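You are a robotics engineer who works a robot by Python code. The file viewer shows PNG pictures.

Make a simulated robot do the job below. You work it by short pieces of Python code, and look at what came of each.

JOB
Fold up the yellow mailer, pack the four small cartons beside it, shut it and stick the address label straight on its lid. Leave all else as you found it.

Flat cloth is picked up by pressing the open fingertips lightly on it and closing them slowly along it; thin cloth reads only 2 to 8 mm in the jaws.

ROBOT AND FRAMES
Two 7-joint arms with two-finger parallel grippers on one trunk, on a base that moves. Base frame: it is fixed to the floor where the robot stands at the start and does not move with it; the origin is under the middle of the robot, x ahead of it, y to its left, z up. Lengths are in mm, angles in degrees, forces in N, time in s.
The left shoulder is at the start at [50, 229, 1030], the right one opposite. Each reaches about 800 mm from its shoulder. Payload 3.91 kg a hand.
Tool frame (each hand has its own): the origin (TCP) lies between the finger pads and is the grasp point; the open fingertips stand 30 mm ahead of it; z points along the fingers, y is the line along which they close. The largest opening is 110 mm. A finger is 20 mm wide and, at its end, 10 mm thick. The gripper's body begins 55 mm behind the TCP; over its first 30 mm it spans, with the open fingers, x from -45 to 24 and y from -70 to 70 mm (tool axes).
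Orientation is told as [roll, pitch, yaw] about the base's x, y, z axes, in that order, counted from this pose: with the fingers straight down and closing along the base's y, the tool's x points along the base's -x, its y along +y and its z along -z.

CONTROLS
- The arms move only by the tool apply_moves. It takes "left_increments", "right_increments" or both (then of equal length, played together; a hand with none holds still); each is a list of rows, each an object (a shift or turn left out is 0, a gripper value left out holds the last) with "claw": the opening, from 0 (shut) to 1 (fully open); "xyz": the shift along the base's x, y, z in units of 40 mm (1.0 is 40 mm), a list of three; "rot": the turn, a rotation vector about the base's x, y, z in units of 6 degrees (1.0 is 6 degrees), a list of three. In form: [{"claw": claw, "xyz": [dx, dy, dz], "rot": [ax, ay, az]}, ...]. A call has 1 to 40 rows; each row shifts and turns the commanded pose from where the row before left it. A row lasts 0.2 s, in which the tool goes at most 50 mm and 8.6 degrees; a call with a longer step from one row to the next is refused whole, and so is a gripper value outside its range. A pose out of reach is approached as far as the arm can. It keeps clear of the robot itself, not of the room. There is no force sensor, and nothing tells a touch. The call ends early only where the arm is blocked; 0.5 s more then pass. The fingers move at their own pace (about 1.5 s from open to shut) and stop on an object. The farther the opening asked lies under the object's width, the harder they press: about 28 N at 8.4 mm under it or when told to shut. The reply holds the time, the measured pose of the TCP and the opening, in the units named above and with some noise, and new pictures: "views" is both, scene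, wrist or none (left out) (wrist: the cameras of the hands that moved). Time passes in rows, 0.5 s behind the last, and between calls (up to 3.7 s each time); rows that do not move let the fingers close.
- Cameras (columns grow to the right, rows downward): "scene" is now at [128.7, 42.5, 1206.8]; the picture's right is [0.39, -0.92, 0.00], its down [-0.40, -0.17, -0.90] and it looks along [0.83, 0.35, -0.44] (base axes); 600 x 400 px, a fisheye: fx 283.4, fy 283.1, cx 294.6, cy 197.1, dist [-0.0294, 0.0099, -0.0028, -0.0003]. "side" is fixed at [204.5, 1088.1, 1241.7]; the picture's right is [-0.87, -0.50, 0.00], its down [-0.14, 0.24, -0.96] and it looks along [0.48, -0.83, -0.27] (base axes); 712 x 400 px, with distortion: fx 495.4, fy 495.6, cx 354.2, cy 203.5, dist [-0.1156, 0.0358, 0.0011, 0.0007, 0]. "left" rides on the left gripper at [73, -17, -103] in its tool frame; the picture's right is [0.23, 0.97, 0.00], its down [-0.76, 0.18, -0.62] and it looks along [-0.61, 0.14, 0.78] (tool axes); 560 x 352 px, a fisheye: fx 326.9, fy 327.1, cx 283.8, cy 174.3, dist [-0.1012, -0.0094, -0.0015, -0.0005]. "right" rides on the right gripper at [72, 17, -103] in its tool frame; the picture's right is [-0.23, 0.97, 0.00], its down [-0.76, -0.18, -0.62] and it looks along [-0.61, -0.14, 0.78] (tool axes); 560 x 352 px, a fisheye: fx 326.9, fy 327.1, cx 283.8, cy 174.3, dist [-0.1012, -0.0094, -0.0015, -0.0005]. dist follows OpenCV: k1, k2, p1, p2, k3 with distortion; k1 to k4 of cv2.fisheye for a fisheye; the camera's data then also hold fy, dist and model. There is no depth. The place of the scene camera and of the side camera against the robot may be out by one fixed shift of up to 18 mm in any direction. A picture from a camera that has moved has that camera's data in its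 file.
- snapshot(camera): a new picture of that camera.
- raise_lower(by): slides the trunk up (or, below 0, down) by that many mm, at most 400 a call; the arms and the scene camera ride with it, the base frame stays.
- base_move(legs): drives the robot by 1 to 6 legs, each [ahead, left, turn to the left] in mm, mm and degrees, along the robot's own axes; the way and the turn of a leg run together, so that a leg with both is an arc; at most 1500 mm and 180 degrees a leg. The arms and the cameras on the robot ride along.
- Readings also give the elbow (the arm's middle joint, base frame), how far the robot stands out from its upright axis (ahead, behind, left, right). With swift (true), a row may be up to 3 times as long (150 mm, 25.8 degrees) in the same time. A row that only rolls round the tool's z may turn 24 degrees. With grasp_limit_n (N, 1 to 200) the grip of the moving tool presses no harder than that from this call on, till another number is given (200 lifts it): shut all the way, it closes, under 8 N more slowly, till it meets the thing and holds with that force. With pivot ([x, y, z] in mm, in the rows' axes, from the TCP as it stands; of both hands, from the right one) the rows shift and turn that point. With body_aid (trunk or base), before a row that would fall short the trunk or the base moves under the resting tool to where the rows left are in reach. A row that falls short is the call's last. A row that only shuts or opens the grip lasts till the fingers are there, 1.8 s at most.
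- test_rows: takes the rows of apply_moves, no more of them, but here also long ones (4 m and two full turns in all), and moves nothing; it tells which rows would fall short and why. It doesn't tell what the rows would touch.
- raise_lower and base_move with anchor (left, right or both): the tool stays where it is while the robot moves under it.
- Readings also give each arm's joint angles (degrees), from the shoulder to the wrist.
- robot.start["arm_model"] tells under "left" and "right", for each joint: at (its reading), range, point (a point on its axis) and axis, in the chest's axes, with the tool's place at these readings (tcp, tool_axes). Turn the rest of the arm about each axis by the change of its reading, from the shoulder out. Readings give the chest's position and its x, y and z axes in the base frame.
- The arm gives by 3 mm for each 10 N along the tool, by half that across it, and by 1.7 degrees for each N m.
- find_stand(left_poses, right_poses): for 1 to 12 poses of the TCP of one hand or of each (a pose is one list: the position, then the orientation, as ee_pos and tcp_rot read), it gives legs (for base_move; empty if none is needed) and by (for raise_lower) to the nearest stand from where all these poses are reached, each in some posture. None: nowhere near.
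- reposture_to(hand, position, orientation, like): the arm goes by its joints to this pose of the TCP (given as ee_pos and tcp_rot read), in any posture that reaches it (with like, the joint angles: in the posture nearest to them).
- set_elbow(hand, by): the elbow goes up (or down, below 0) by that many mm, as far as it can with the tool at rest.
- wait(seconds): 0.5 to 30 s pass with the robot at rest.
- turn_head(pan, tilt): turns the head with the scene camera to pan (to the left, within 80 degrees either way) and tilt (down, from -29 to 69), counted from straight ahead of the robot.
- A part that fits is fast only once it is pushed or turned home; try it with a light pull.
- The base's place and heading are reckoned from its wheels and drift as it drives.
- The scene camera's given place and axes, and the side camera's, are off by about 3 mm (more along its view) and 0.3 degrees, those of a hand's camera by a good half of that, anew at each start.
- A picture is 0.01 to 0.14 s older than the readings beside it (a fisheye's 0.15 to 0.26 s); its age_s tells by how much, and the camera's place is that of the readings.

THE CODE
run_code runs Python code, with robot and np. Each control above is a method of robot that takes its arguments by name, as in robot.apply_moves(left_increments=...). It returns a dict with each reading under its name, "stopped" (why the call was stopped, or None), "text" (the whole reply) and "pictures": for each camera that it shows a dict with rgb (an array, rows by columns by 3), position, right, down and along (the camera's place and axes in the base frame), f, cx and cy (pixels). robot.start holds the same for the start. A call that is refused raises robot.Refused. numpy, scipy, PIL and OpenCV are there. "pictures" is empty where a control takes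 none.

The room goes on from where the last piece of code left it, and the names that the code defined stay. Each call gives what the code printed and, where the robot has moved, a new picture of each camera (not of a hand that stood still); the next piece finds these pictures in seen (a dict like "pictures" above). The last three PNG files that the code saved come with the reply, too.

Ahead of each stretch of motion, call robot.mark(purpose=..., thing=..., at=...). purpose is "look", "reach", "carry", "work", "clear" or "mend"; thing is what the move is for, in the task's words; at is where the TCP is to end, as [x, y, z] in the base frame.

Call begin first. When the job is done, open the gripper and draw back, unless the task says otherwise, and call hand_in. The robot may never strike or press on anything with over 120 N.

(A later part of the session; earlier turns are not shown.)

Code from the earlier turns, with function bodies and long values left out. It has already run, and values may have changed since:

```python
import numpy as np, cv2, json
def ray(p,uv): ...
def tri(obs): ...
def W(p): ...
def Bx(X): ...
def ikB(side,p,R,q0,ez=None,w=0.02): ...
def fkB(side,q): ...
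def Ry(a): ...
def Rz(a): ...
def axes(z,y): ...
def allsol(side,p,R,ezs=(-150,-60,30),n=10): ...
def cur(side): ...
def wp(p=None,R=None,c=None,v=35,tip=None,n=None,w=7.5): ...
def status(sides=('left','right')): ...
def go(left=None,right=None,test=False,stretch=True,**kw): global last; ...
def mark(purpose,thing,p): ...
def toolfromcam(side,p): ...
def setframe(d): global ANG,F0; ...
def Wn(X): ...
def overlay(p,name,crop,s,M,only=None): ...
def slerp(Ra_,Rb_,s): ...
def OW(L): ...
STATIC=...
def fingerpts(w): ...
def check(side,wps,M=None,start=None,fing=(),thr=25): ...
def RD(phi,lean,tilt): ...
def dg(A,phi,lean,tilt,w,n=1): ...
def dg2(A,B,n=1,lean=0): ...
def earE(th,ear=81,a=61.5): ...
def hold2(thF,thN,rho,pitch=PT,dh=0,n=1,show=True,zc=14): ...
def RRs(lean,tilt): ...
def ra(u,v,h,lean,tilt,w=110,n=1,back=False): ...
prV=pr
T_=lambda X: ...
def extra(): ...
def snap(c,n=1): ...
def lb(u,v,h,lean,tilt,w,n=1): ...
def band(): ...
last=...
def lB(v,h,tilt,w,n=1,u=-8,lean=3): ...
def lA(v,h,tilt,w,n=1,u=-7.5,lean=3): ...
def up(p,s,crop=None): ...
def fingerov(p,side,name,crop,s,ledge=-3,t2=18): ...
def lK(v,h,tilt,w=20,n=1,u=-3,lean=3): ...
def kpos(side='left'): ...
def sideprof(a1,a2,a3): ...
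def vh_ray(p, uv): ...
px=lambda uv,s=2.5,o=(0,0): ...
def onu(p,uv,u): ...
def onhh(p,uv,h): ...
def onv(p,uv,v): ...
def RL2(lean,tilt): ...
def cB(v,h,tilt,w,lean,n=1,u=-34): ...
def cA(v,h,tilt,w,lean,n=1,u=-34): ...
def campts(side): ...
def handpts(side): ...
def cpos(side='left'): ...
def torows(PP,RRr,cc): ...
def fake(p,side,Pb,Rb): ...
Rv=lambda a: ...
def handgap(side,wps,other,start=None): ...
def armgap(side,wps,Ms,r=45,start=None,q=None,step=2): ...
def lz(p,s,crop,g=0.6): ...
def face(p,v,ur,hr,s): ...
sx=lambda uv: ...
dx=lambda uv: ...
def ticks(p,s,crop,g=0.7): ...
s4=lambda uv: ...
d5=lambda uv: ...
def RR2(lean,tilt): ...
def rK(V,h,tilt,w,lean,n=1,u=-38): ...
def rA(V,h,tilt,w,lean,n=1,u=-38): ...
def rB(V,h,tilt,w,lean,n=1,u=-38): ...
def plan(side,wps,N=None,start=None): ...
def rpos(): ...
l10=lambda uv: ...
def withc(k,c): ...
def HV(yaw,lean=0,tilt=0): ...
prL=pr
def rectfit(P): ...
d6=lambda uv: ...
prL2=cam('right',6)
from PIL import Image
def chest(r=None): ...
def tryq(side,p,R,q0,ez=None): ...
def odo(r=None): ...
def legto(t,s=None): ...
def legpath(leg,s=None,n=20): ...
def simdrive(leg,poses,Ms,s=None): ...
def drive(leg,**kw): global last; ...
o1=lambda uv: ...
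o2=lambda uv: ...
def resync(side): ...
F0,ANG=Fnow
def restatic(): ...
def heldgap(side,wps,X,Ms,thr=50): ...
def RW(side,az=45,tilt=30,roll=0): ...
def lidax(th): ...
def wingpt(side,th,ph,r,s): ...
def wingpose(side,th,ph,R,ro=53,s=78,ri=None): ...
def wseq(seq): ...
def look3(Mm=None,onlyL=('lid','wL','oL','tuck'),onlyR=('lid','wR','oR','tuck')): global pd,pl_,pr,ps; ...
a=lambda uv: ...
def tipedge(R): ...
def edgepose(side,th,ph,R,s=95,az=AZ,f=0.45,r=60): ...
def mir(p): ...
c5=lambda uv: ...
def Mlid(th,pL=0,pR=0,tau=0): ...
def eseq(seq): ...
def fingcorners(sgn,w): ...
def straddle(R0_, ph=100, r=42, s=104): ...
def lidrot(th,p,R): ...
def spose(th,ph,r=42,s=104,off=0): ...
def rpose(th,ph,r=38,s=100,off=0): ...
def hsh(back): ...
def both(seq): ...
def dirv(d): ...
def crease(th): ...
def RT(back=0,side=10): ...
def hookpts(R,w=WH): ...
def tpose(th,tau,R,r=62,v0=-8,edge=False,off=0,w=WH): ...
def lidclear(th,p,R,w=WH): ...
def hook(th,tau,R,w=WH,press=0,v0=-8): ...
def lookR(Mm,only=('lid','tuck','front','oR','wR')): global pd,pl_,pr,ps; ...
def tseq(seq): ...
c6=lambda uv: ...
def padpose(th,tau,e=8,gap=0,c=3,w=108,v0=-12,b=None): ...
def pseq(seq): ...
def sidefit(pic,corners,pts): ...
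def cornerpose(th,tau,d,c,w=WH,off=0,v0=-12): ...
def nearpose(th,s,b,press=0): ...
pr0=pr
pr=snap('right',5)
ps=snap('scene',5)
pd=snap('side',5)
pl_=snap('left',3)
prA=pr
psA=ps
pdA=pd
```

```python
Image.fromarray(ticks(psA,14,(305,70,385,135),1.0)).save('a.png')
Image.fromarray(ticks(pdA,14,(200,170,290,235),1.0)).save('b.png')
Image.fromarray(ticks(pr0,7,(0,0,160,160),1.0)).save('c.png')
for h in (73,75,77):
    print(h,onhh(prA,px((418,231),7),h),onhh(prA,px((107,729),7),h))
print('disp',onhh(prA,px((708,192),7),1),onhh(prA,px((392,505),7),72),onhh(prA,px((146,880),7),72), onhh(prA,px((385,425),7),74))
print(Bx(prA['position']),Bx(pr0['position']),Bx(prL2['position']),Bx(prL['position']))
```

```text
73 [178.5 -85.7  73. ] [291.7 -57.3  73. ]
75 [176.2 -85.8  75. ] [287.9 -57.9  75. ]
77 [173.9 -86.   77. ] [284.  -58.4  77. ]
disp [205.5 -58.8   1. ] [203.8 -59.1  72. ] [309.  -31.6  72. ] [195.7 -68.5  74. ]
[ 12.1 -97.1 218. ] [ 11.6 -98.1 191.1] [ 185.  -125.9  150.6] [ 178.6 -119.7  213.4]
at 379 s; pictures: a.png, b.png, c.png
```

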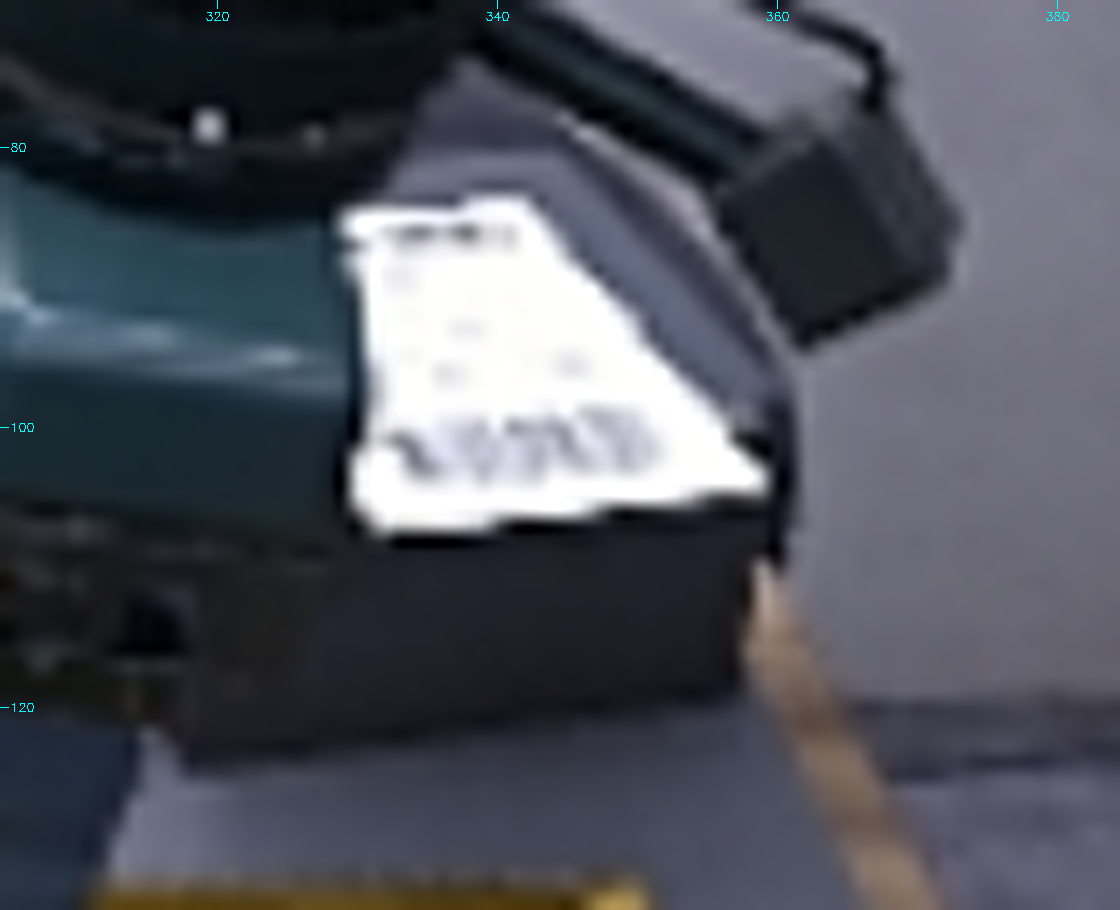

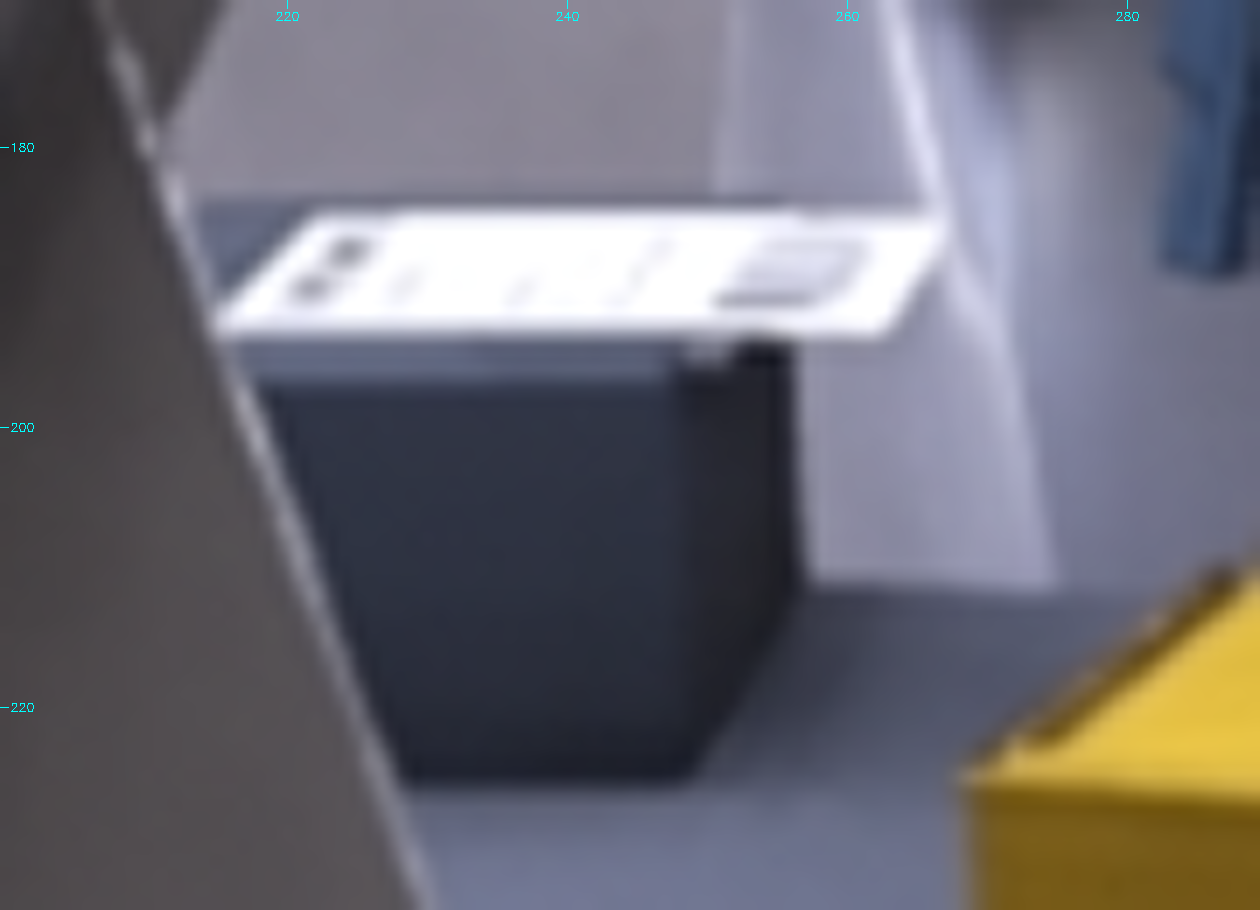

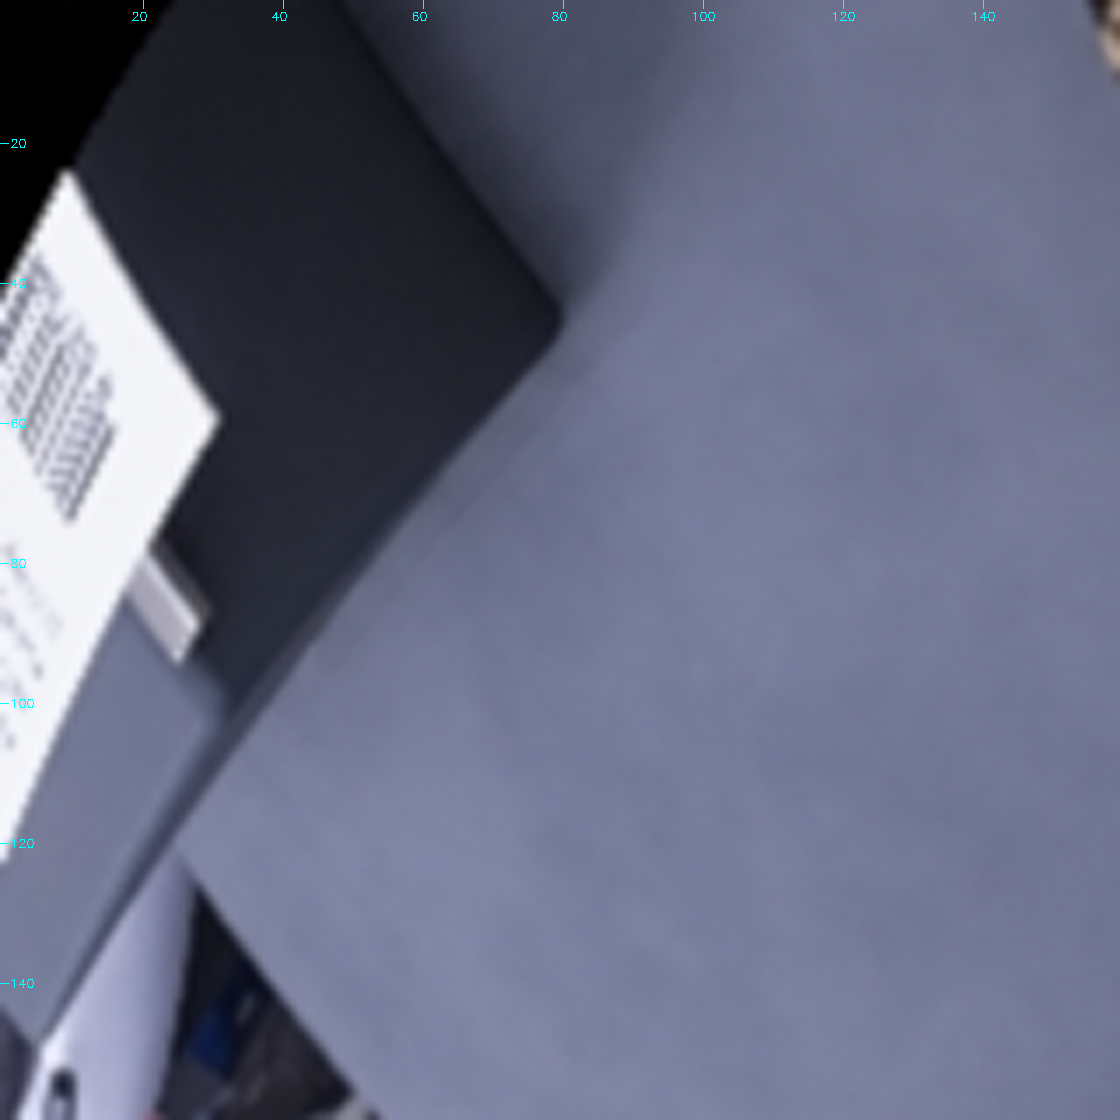

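```python
sd=lambda uv:px(uv,14,(200,170))
B0=np.array([205.5,-58.8,1.])
d=onv(pdA,sd((690,782)),-58.8)-B0; print('side offs',d)
for nm,uv,v in (('disp top',(675,380),-58.8),('nl',(885,335),-85.8),('fl',(215,328),-57.9),('nr',(950,215),-162),('fr',(315,212),-135),('peel',(725,362),-68.5)):
    print(nm,onv(pdA,sd(uv),v)-d)
for h in (73,75,77):
    a_=onhh(pr0,px((219,418),7),h); b_=onhh(pr0,px((67,168),7),h); print(h,a_,b_,np.linalg.norm(a_-b_),np.degrees(np.arctan2(*(b_-a_)[[1,0]])))
print('disp0',onhh(pr0,px((562,318),7),1))
X,r_=tri([(pr0,px((219,418),7)),(prA,px((418,231),7))]); print(Bx(X),r_)
# old close picture
for h in (73,75,77):
    a_=onhh(prL2,px((449,343)),h); b_=onhh(prL2,px((962,0)),h); c_=onhh(prL2,px((208,0)),h); print('L2',h,a_,np.degrees(np.arctan2(*(b_-a_)[[1,0]])),np.degrees(np.arctan2(*(c_-a_)[[1,0]])), 'peel',onhh(prL2,px((268,240)),h-1),onhh(prL2,px((236,198)),h-1), onhh(prL2,px((325,181)),h-1))
Image.fromarray(ticks(prL,2.5,(0,0,560,352),0.9)).save('a.png')
Image.fromarray(ticks(prA,4,(180,0,520,230),0.9)).save('b.png')
Image.fromarray(ticks(psA,7,(225,115,385,225),0.9)).save('c.png')
```

```text
side offs [-1.7  0.  10. ]
disp top [203.7 -58.8  71.2]
nl [177.6 -85.8  73.5]
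fl [287.8 -57.9  75.5]
nr [ 197.6 -162.    74.9]
fr [ 309.3 -135.    76. ]
peel [199.1 -68.5  72. ]
73 [183.1 -86.6  73. ] [ 193.9 -127.4   73. ] 42.22249230303857 -75.16686135208222
75 [180.2 -86.8  75. ] [ 190.8 -126.9   75. ] 41.50746279748329 -75.16686135208218
77 [177.3 -87.   77. ] [ 187.7 -126.4   77. ] 40.792433291928035 -75.16686135208212
disp0 [209.  -59.2   1. ]
[161.3 -87.4  88. ] [0.6109064471288869, 0.6109064471289164]
L2 73 [173.2 -86.6  73. ] -75.91262956393841 14.599365934389903 peel [193.9 -69.2  72. ] [201.  -66.9  72. ] [196.2 -79.9  72. ]
L2 75 [173.5 -87.7  75. ] -75.91262956393841 14.599365934389898 peel [193.7 -70.7  74. ] [200.6 -68.4  74. ] [195.9 -81.   74. ]
L2 77 [173.8 -88.7  77. ] -75.9126295639384 14.599365934389887 peel [193.4 -72.1  76. ] [200.2 -69.9  76. ] [195.6 -82.2  76. ]
at 379 s; pictures: a.png, b.png, c.png
```

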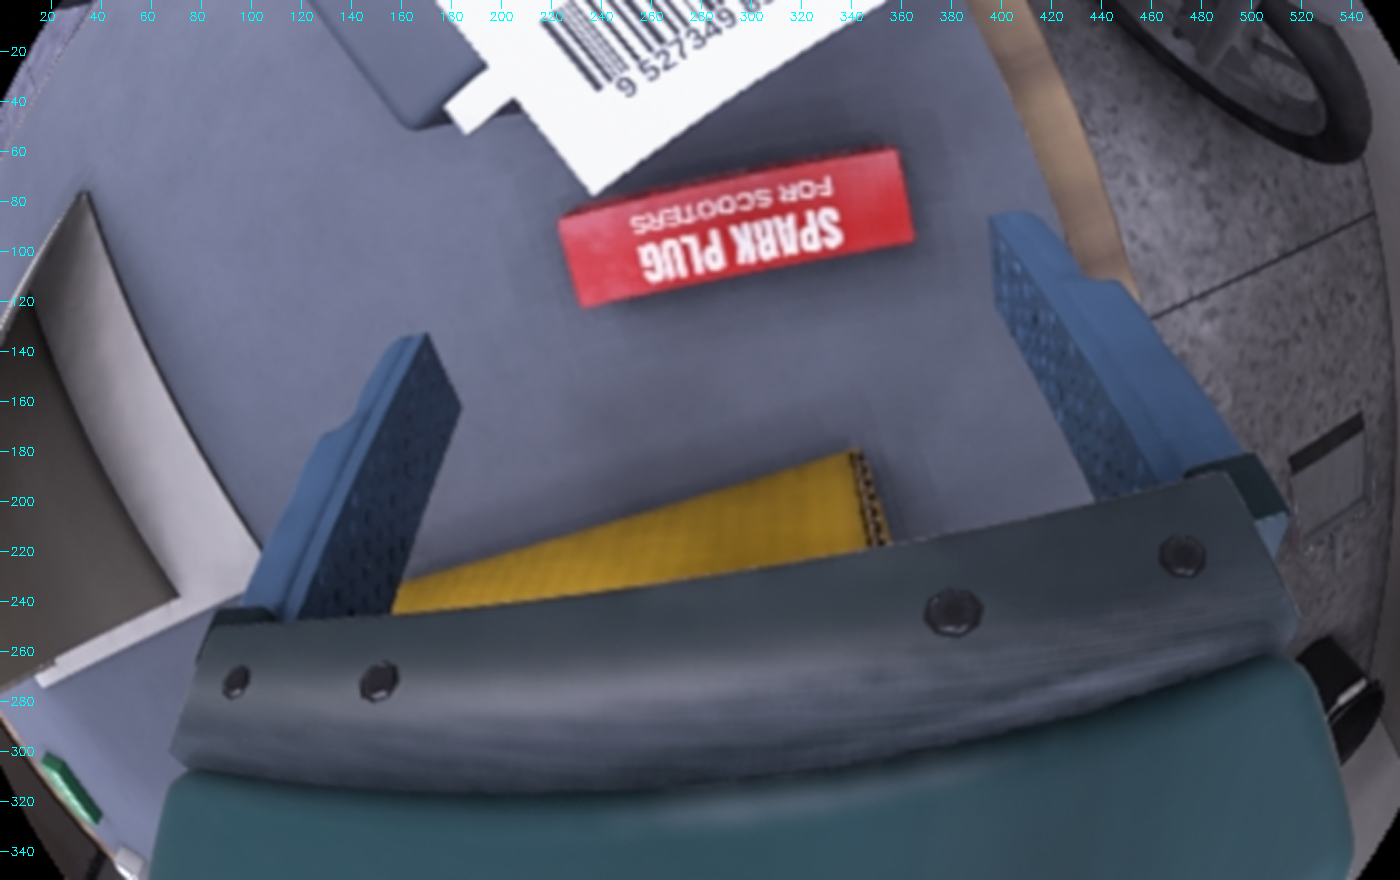

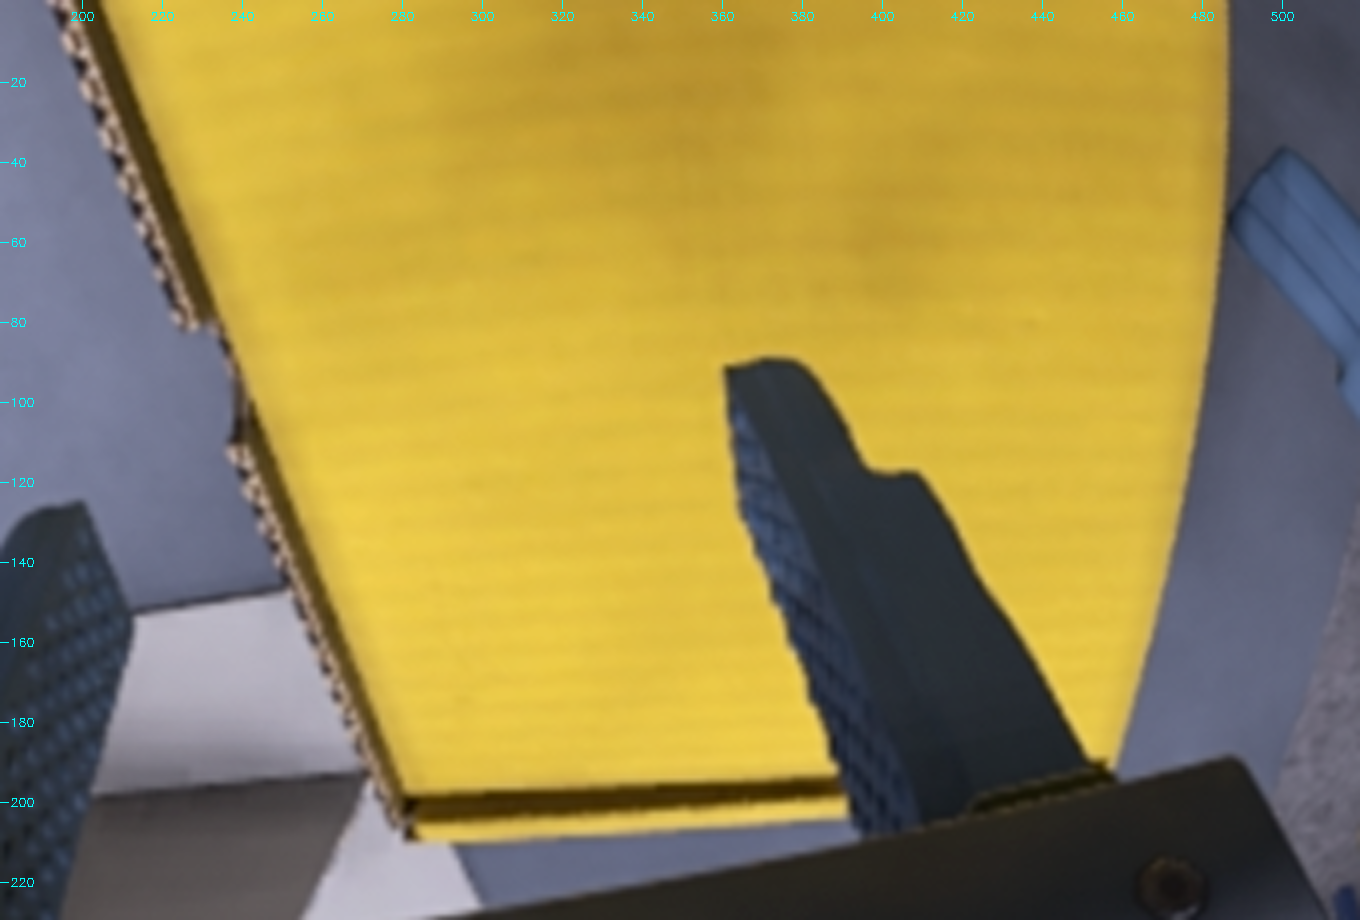

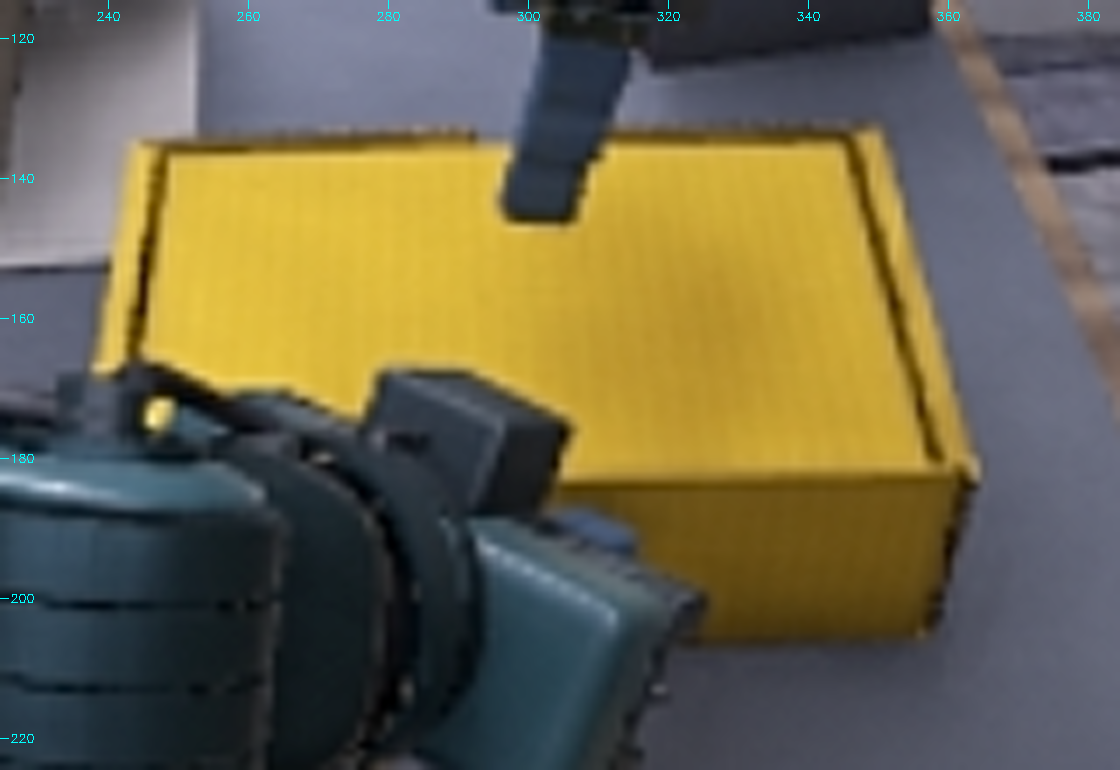

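```python
q4=lambda uv:px(uv,4,(180,0))
print('left wall',[onhh(prA,q4(uv),73) for uv in ((420,841),(848,817))])
print('far wall',[onhh(prA,q4(uv),73) for uv in ((65,15),(185,325),(235,452),(405,830))])
print('near',[onhh(prA,q4(uv),70) for uv in ((1228,80),(1205,430),(1118,760))])
print('lid left',[onhh(prA,q4(uv),70) for uv in ((415,797),(835,775))])
# gripper rail width
Pt,Rt=toolfromcam('right',prA)
for uv in ((85,251),(70,300),(490,189),(520,250)):
    r=Rt.T@ray(prA,np.array(uv,float))[0]; c=Rt.T@(prA['position']-Pt)
    print(uv,'x=24:',c+r*(24-c[0])/r[0],' z=-55:',c+r*(-55-c[2])/r[2])
M=Mlid(90,90,90,90); print({k:np.round(v,1).tolist() for k,v in M.items() if k in('lid','front','back','oR','oL')}); print(M.keys())
# bench edge
for uv in ((353,215),(372,145),(392,190),(408,237),(300,243)):
    print(uv,onhh(psA,np.array(uv,float)+[0,4],0))
```

```text
left wall [array([ 74., 114.,  73.]), array([-12.1, 115.2,  73. ])]
far wall [array([ 78.6, -61.7,  73. ]), array([ 78.7, -11.5,  73. ]), array([78.9, 12. , 73. ]), array([ 76.2, 109.9,  73. ])]
near [array([-69.9, -38. ,  70. ]), array([-72. ,  24.1,  70. ]), array([-70.7, 108.3,  70. ])]
lid left [array([ 72.8, 103. ,  70. ]), array([ -9.4, 105. ,  70. ])]
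(85, 251) x=24: [ 24.  -53.9 -58.4]  z=-55: [ 20.2 -59.3 -55. ]
(70, 300) x=24: [ 24.  -52.6 -76.3]  z=-55: [ -14.7 -106.7  -55. ]
(490, 189) x=24: [ 24.   53.2 -58.7]  z=-55: [ 19.9  56.2 -55. ]
(520, 250) x=24: [ 24.   52.8 -77.1]  z=-55: [-17.4  83.  -55. ]
{'lid': [[-74.5, -105.0, 70.1], [71.0, -105.0, 70.1], [71.0, 105.0, 70.1], [-74.5, 105.0, 70.1]], 'front': [[73.7, -112.0, 2.3], [76.1, -112.0, 70.1], [76.1, 112.0, 70.1], [73.7, 112.0, 2.3]], 'back': [[-73.7, -112.0, 2.3], [-74.5, -112.0, 70.1], [-74.5, 112.0, 70.1], [-73.7, 112.0, 2.3]], 'oL': [[-74.0, 114.0, 2.3], [74.0, 114.0, 2.3], [74.0, 114.0, 71.8], [-74.0, 114.0, 71.8]], 'oR': [[-74.0, -114.0, 2.3], [74.0, -114.0, 2.3], [74.0, -114.0, 71.8], [-74.0, -114.0, 71.8]]}
dict_keys(['lid', 'wL', 'wR', 'tuck', 'front', 'back', 'oL', 'oR', 'iR', 'iL'])
(353, 215) [ -96.1 -106.5    0. ]
(372, 145) [ 118.8 -193.3    0. ]
(392, 190) [ -32.9 -206.4    0. ]
(408, 237) [-154.8 -211.2    0. ]
(300, 243) [-155.9    1.7    0. ]
at 379 s; pictures: none, as the robot has not moved
```

```python
NLw=W(np.array([176.5,-86.3,74.5]))
setframe([3,-0.5,0.2])
LAZ=14.4
NL=Bx(NLw); eL=Rz(LAZ)@np.array([1.,0,0]); eT=Rz(LAZ)@np.array([0,1.,0]); E0=NL-40*eT
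print(NL,E0)
STATIC['label']=Wn(np.array([NL,NL-80*eT,NL-80*eT+114*eL,NL+114*eL]))
d0=NL+29*eL+19*eT; STATIC['dispF']=Wn(np.array([[*d0[:2],72],[*(d0-118*eT)[:2],72],[*(d0-118*eT)[:2],1],[*d0[:2],1]]))
STATIC['dispL']=Wn(np.array([[*d0[:2],72],[*(d0+110*eL)[:2],72],[*(d0+110*eL)[:2],1],[*d0[:2],1]]))
p0_=NL+22.5*eL+10*eT; STATIC['peel']=Wn(np.array([p0_,p0_-100*eT,p0_-100*eT+7*eL,p0_+7*eL])-[0,0,2])
SB={k:Bx(v) for k,v in STATIC.items()}
Ms=Mlid(90,90,90,90); Ms={k:Ms[k] for k in ('lid','front','back','oL','oR')}
RH0=axes([1,0,0],[0,0,-1])
def RLab(az,tau,dl=15.5): return Rz(az)@Ry(tau)@Rz(dl)@RH0     # label's long axis at az, dipping by tau
RG=RLab(LAZ,3); zG=RG[:,2]; print(zG)
TIP=np.array([0,0,30.])
Gtip=E0+14*eL-3*eT+[0,0,-0.3]; G=Gtip-30*zG; Pre=G-30*zG
print(G,Pre)
Rs_=cur('right')[1]
wR=[wp((70,-70,165),slerp(Rs_,RG,0.3),c=50,v=40),wp((110,-140,135),slerp(Rs_,RG,0.75),c=34,v=40),wp(Pre-8*zG+[0,0,10],RG,c=26,v=30),wp(Pre+[0,0,.5],RG,c=26,v=10),wp(Pre,RG,n=1)]
st=check('right',wR,Ms,fing=Ms.keys()); q=armgap('right',wR,Ms)
check('right',[wp(G,RG,v=10)],Ms,start=st,fing=Ms.keys())
go(right=wR+[wp(G,RG,v=10)],test=True)
allsol('right',G,RG)
print(cur('left'))
```

```text
[173.2 -86.4  74.5] [ 183.1 -125.1   74.5]
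[ 0.9  0.5 -0.1]
[ 171.5 -139.5   75.7] [ 145.5 -154.5   77.2]
right 14 rows {'f:label': (17.2, 13), 'hmin': (9.8, 14), 'f:hmin': (46.3, 14)}
forearm {} q end [  47.   32.  -58.   67. -164.   -7.  130.]
right 3 rows {'f:label': (12.5, 3), 'f:dispF': (13.0, 3), 'f:peel': (13.1, 3), 'front': (24.3, 3), 'oR': (23.5, 3), 'hmin': (8.2, 3), 'f:hmin': (44.8, 3)}
17 rows; every row is in reach
   ez -150 [ 56.6  28.3 -71.6  57.6  44.8  12.1 -70.1] elb [-260.5 -343.8  167.8]
   ez -150 [  56.6   28.3  -71.6   57.6 -135.2  -12.1  109.9] elb [-260.5 -343.9  167.8]
   ez -150 [ 48.4  24.4 -52.4  57.6 164.   -9.7 156. ] elb [-274.5 -326.8  135.3]
   ez -60 [  80.1   25.6 -122.9   57.6  100.7   33.1  -86.9] elb [-218.2 -333.7  257.8]
   ez -60 [  80.1   25.6 -122.9   57.6  -79.3  -33.1   93.1] elb [-218.2 -333.7  257.8]
   ez 30 [  88.8   17.8 -147.    57.9  116.9   44.   -81.2] elb [-199.7 -299.7  294.7]
   ez 30 [  88.8   17.8 -147.    57.9  -63.1  -43.9   98.8] elb [-199.6 -299.7  294.8]
(array([-106.4,   -2.7,   75. ]), array([[-0.5,  0.6,  0.6],
       [ 0.4,  0.8, -0.4],
       [-0.8,  0. , -0.6]]))
at 379 s; pictures: scene, side
```

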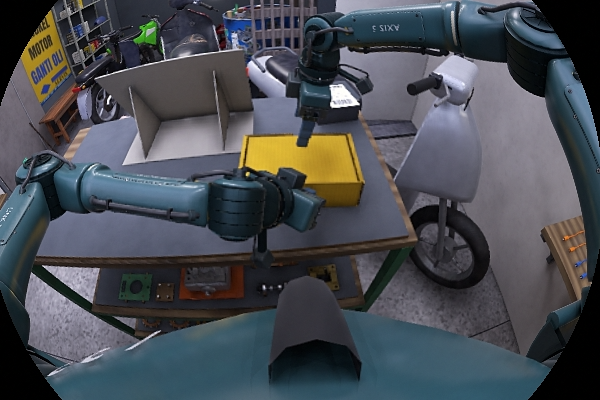

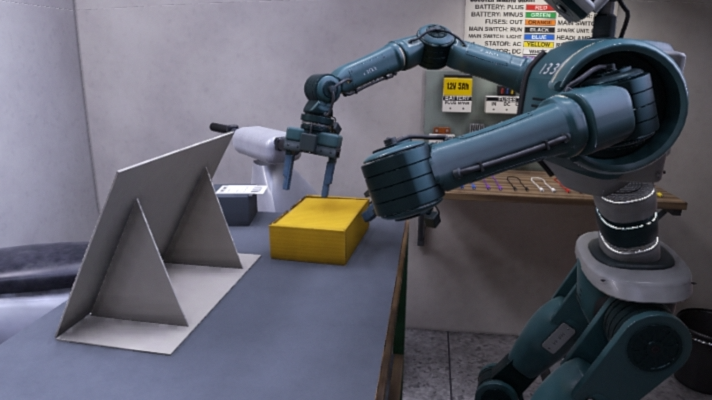

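```python
am=robot.start['arm_model']['right']; print([j['range'] for j in am['joints']] if 'joints' in am else am)
def simq(side,wps,ez=None,q=None,start=None,step=1,show=2):
    q=np.array(last[side+'_joint angles'],float) if q is None else q
    PP,RRr,cc=plan(side,wps,start=start)
    for i in range(0,len(PP),step):
        o=ikB(side,Bx(PP[i]),F0[1]@RRr[i],q,ez=ez); q=o[0] if isinstance(o,tuple) else o
        if i%show==0 or i==len(PP)-1: print(i,np.round(q),np.round(fkB(side,q)[2][3]), np.round(o[1:],1) if isinstance(o,tuple) else '')
    return q
def place(az,tau,c0=(0,0),hp=86):
    R=RLab(az,tau); e=Rz(az)@np.array([1.,0,0]); t=Rz(az)@np.array([0,1.,0])
    tip=np.array([c0[0],c0[1],hp])-(57-14)*e-3*t; return tip-30*R[:,2],R
for az in (0,90):
    P_,R_=place(az,9); print('az',az,P_); allsol('right',P_,R_)
    w=wR+[wp(G,RG,v=10),wp(G-25*eL+[0,0,25],RG,v=15),wp((G+P_)/2+[0,0,75],slerp(RG,R_,.5)),wp(P_+[0,0,35],R_),wp(P_,R_,v=12)]
    go(right=w,test=True); check('right',w,Ms)
```

```text
{'at': [108.98, 21.71, -70.7, 90.14, -70.42, 115.16, -104.1], 'range': [[-66.0, 170.0], [-23.0, 147.0], [-147.0, 147.0], [2.0, 144.0], [-164.0, 164.0], [-115.0, 115.0], [-172.0, 172.0]], 'point': [[50.0, -164.6, 0.0], [50.0, -229.0, 0.0], [131.7, -263.4, 28.1], [326.8, -326.2, 102.2], [365.6, -249.3, 149.1], [410.6, -70.2, 235.8], [410.6, -70.2, 180.8]], 'axis': [[0.0, -1.0, 0.0], [0.3252, 0.0, -0.9457], [0.8785, -0.37, 0.3021], [-0.4225, -0.307, 0.8528], [0.2207, 0.8777, 0.4253], [-0.9698, 0.2438, 0.0002], [-0.0002, 0.0002, -1.0]], 'slides': [False, False, False, False, False, False, False], 'tcp': [410.6, -70.2, 45.8], 'tool_axes': [[-1.0, 0.0002, 0.0002], [0.0002, 1.0, 0.0002], [-0.0002, 0.0002, -1.0]]}
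az 0 [-71.6 -11.   90.5]
   ez -150 [ 57.5  31.5 -97.8 118.8 -29.6 -73.3   7.2] elb [-269.5 -358.1  167.8]
   ez -150 [ -14.3  -23.   -17.4  118.9    1.1  -30.9 -114.7] elb [-542.   -77.5   38.8]
   ez -60 [  80.2   24.1 -122.   118.8  -21.4  -82.9   27.5] elb [-214.8 -326.   257.8]
   ez -60 [ -14.3  -23.   -17.4  118.9    1.1  -30.9 -114.7] elb [-542.3  -77.5   38.8]
   ez 30 [  98.5    7.9 -142.4  118.8   -9.   -89.4   51.3] elb [-188.3 -246.3  347.8]
   ez 30 [ -14.4  -23.   -17.4  118.9    1.1  -30.8 -114.7] elb [-542.5  -77.5   38.9]
30 rows; right hand would fall short: row 24, 25, 26, 27 (row 24: the arm would meet the robot's body; short by 19.0 mm and 1.0 degrees; another posture of the arm reaches the last pose; with body_aid the robot looks for a place from which the rows are in reach)
right 30 rows {'f:label': (1.0, 18), 'f:dispF': (14.7, 17), 'f:peel': (12.8, 17), 'lid': (11.3, 21), 'front': (24.4, 17), 'back': (13.9, 25), 'oR': (2.2, 21), 'hmin': (8.3, 16), 'f:hmin': (44.8, 16)}
az 90 [ 11.  -71.6  90.5]
   ez -150 [ 57.6  15.  -42.7  35.7 -56.8  96.4  -5.2] elb [-233.5 -281.2  167.8]
   ez -150 [ 60.9  17.6 -56.7  35.7 136.  -93.1 172. ] elb [-229.6 -292.1  181. ]
   ez -60 [  80.8   17.1 -126.6   35.7   19.4   88.9  -27.1] elb [-202.2 -290.9  257.8]
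   ez -60 [ 69.8  20.4 -87.9  35.9 164.  -88.5 164.2] elb [-218.3 -303.9  215.8]
   ez -60 [  82.4  -10.   133.6   35.6  -63.4 -115.   142.3] elb [-190.5 -175.8  263.3]
32 rows; every row is in reach
right 32 rows {'f:label': (1.9, 18), 'f:dispF': (14.1, 16), 'bar': (0.5, 24), 'f:peel': (12.9, 17), 'lid': (17.1, 32), 'front': (24.2, 17), 'oR': (8.1, 32), 'hmin': (8.3, 16), 'f:hmin': (44.8, 16)}
at 379 s; pictures: scene, side
```

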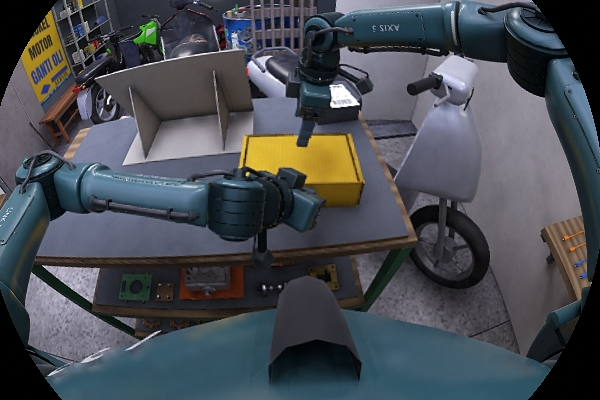

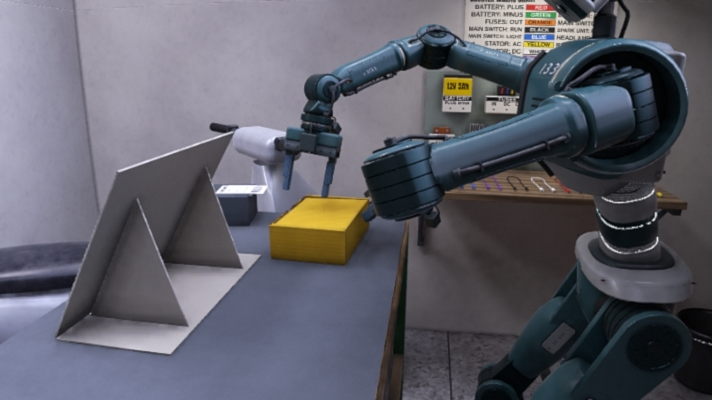

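```python
X,r_=tri([(psA,np.array([411,89.+4])),(pdA,np.array([276.5,143.-3.5]))]); print('bar end',Bx(X),r_)
DL=10
def RLab(az,tau,dl=None): return Rz(az)@Ry(tau)@Rz(DL if dl is None else dl)@RH0
RG=RLab(LAZ,3); zG=RG[:,2]
Gtip=E0+15*eL-3*eT+[0,0,-0.3]; G=Gtip-30*zG; Pre=G-30*zG
wR=[wp((70,-70,165),slerp(Rs_,RG,0.3),c=50,v=40),wp((110,-138,135),slerp(Rs_,RG,0.75),c=34,v=40),wp(Pre-8*zG+[0,0,10],RG,c=26,v=30),wp(Pre+[0,0,.5],RG,c=26,v=10),wp(Pre,RG,n=1)]
st=check('right',wR,Ms,fing=Ms.keys(),thr=40); 
st=check('right',[wp(G,RG,v=10)],Ms,start=st,fing=Ms.keys(),thr=40)
P_,R_=place(90,9,(0,-4))
w2=[wp(G-22*eL+[0,-4,14],RG,v=10),wp((100,-135,112),slerp(RG,R_,.18)),wp((45,-110,118),slerp(RG,R_,.55)),wp(P_+[0,-8,28],R_),wp(P_,R_,v=12)]
check('right',w2,Ms,start=st,fing=Ms.keys(),thr=50)
go(right=wR+[wp(G,RG,v=10)]+w2,test=True)
for ez in (-120,-40):
    print(ez); simq('right',wR+[wp(G,RG,v=10)]+w2,ez=ez,show=3)
# left
for yaw in (90,110,135):
    print('L',yaw); allsol('left',(0,45,101),HV(yaw,10),ezs=(-60,))
```

```text
bar end [ 202.3 -294.6  155.5] [27.10009962975529, 27.100099629755224]
right 13 rows {'f:label': (17.6, 12), 'f:peel': (37.1, 12), 'lid': (29.6, 13), 'f:lid': (27.4, 0), 'front': (26.6, 13), 'f:front': (39.1, 0), 'oR': (20.5, 13), 'hmin': (10.0, 13), 'f:hmin': (46.4, 13)}
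right 3 rows {'f:label': (12.5, 2), 'f:dispF': (12.9, 3), 'f:peel': (13.1, 3), 'lid': (23.3, 3), 'front': (14.8, 3), 'oR': (13.6, 2), 'hmin': (8.5, 3), 'f:hmin': (44.9, 3)}
right 16 rows {'f:label': (5.1, 2), 'f:dispF': (12.9, 0), 'bar': (36.2, 11), 'f:peel': (13.1, 0), 'lid': (23.3, 0), 'f:lid': (0.1, 16), 'front': (14.8, 0), 'f:front': (20.8, 6), 'oR': (13.6, 0), 'f:oR': (0.3, 16), 'hmin': (8.5, 0), 'f:hmin': (44.9, 0)}
32 rows; every row is in reach
-120
0 [  65.    2.  -43.   67. -133.  103.  132.] [-207. -213.  202.] [0.]
3 [  64.   18.  -47.   83. -133.   87.  128.] [-222. -294.  198.] [0.]
6 [  61.   34.  -57.   92. -137.   58.  129.] [-261. -371.  198.] [0.]
9 [  59.   41.  -70.   88. -164.   23.  149.] [-285. -400.  196.] [0.1]
12 [  41.   28.  -47.   71. -164.    1.  121.] [-305. -344.  115.] [1.6]
15 [ 63.  32. -88.  65. -76. -20.  63.] [-255. -361.  196.] [0.1]
18 [ 64.  32. -88.  66. -76. -19.  62.] [-254. -362.  198.] [0.]
21 [  60.   43.  -79.   82. -117.   -9.   97.] [-293. -411.  200.] [0.1]
24 [  71.   46.  -94.   80. -164.  -28.  148.] [-284. -421.  241.] [0.7]
27 [  83.   38. -113.   69. -164.  -54.  152.] [-250. -392.  278.] [1.1]
30 [  85.   26. -122.   51. -164.  -78.  154.] [-216. -338.  284.] [1.2]
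32 [  82.   24. -121.   47. -164.  -79.  152.] [-213. -325.  265.] [1.]
-40
0 [  82.   12.  -75.   67. -102.   86.  141.] [-191. -260.  280.] [0.]
3 [  81.   26.  -75.   83. -114.   72.  139.] [-215. -335.  278.] [0.]
6 [  81.   39.  -85.   92. -130.   45.  144.] [-251. -393.  278.] [0.]
9 [  63.   41.  -75.   88. -164.   23.  152.] [-281. -403.  210.] [3.]
12 [  42.   28.  -48.   71. -164.    1.  122.] [-304. -346.  118.] [3.1]
15 [  84.   26. -129.   65.  -60.  -38.   78.] [-216. -336.  275.] [0.]
18 [  84.   26. -129.   65.  -59.  -37.   78.] [-216. -337.  278.] [0.]
21 [  83.   41. -115.   82.  -86.  -27.   85.] [-259. -404.  278.] [0.]
24 [  82.   44. -112.   80. -142.  -32.  134.] [-269. -415.  278.] [0.]
27 [  83.   39. -113.   69. -164.  -54.  152.] [-249. -392.  280.] [0.]
30 [  86.   27. -122.   52. -164.  -78.  154.] [-216. -339.  285.] [0.1]
32 [  85.   22. -130.   48. -157.  -79.  149.] [-208. -319.  277.] [0.]
L 90
   ez -60 [ 77.6  17.2 -75.6  73.9 -98.9  88.4 146.5] elb [-182.   315.5  257.8]
   ez -60 [ 77.6  17.2 -75.6  73.9  81.1 -88.4 -33.5] elb [-182.   315.5  257.8]
L 110
   ez -60 [  77.6   18.2  -76.3   77.2 -101.8   86.9  168.7] elb [-183.2  320.9  257.8]
   ez -60 [ 77.6  18.2 -76.3  77.2  78.2 -86.9 -11.3] elb [-183.2  320.9  257.8]
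L 135
   ez -60 [  77.6   18.3  -77.    80.  -106.    87.1 -163.7] elb [-183.3  321.2  257.8]
   ez -60 [ 77.6  18.3 -77.   79.9  73.9 -87.1  16.3] elb [-183.2  321.1  257.8]
at 379 s; pictures: scene, side
```

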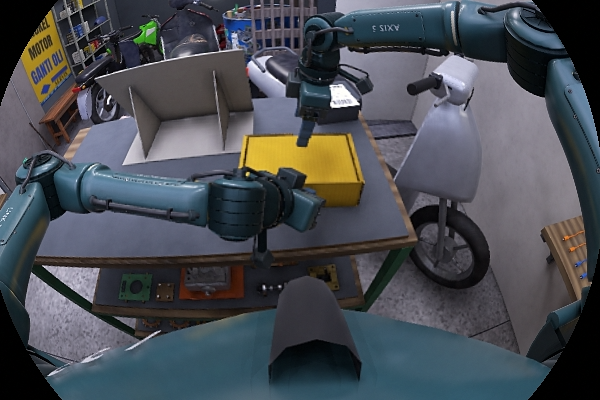

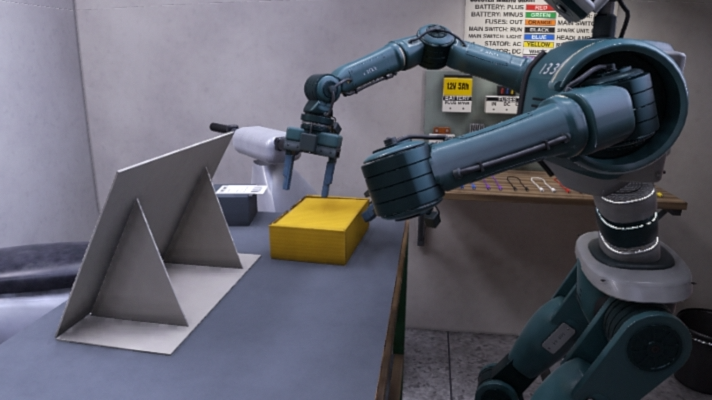

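```python
Ls_=cur('left')[1]; RLp=HV(90,10)
wL=[wp((-112,8,108),slerp(Ls_,RLp,.12),v=25),wp((-70,45,160),slerp(Ls_,RLp,.55)),wp((-1,74,175),RLp),wp((0,75,175),RLp,n=1)]
check('left',wL,Ms,fing=Ms.keys(),thr=50); armgap('left',wL,Ms); simq('left',wL,show=3)
pl=go(left=wL,right=wR,test=True)
from scipy.spatial import cKDTree
def twogap(pl):
    o=[]
    for i in range(min(len(pl['left'][0]),len(pl['right'][0]))):
        X={s:pl[s][0][i]+np.concatenate([handpts(s),fingerpts(pl[s][2][i])])@pl[s][1][i].T for s in pl}
        o.append(round(cKDTree(X['left']).query(X['right'])[0].min()))
    print('hand gaps',o)
twogap(pl)
```

```text
left 11 rows {'lid': (44.3, 0), 'f:lid': (6.4, 0), 'back': (44.3, 0), 'f:back': (2.1, 0), 'hmin': (63.2, 0), 'f:hmin': (48.1, 0)}
forearm {} q end [ 94.  23. -88.  77.  98. -86. -34.]
0 [ 73.  30. -98. 122.  21. -65.  75.] [-210.  379.  232.] [0.]
3 [ 88.  35. -95. 122.  54. -59.  48.] [-210.  405.  305.] [0.]
6 [ 94.  35. -92. 107.  85. -64.   8.] [-210.  404.  334.] [0.]
9 [ 95.  26. -90.  83.  99. -80. -27.] [-190.  361.  344.] [0.]
11 [ 96.  23. -91.  77. 100. -84. -34.] [-185.  345.  347.] [0.]
13 rows; every row is in reach
hand gaps [77, 90, 104, 110, 114, 127, 144, 155, 168, 182, 194, 204, 205, 205]
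at 379 s; pictures: scene, side
```

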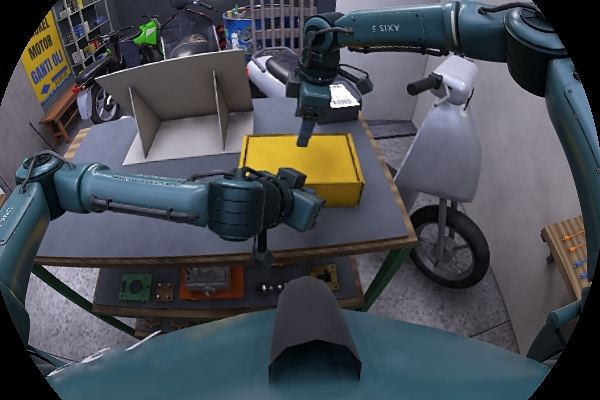

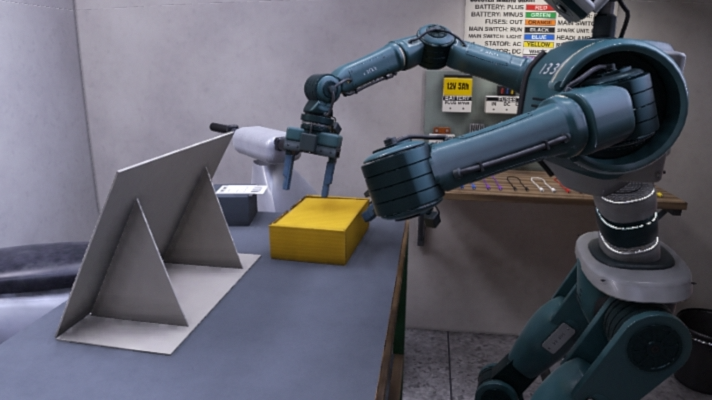

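```python
wR=[wp((72,-72,170),slerp(Rs_,RG,0.33),c=50,v=40),wp((112,-135,150),slerp(Rs_,RG,0.8),c=34,v=40),wp(Pre-8*zG+[0,0,32],RG,c=26,v=30),wp(Pre+[0,0,.7],RG,c=26,v=18),wp(Pre,RG,n=1)]
check('right',wR,Ms,fing=Ms.keys(),thr=40)
pl=go(left=wL,right=wR,test=True)
mark('reach','address label',Pre)
go(left=wL,right=wR)
def lookL(n=4):
    global pl_,pr,ps,pd
    pl_=snap('left',n); ps=snap('scene',n); pr=snap('right',n); pd=snap('side',n)
lookL()
SB={k:Bx(v) for k,v in STATIC.items()}
overlay(pr,'a.png',np.array([0,0,560,300]),2.5,SB,only=('label','peel','dispF'))
overlay(pl_,'b.png',np.array([0,0,560,300]),2.5,{**Ms,'label':SB['label']})
Image.fromarray(ticks(pd,6,(200,120,400,280))).save('c.png')
```

```text
right 14 rows {'f:label': (16.5, 12), 'f:peel': (37.1, 13), 'lid': (29.6, 14), 'f:lid': (27.4, 0), 'front': (26.6, 14), 'f:front': (39.1, 0), 'oR': (20.5, 14), 'hmin': (10.0, 14), 'f:hmin': (46.4, 14)}
14 rows; every row is in reach
t 384.4 14 rows
left tcp [  0.3  76.6 176.3] err [0.3 1.6 1.3] rot err [ 0.   0.7 -0.3] w 0.1 q [ 98.  23. -95.  76. 104. -82. -36.] elb [-184.  343.  359.]
right tcp [ 145.4 -148.5   75.9] err [ 1.6  0.5 -1.4] rot err [-0.  -0.3  0.1] w 26.5 q [  40.   27.  -46.   70. -137.    0.   92.] elb [-306. -339.  113.]
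at 384 s; pictures: scene, right, left, side, a.png, b.png, c.png
```

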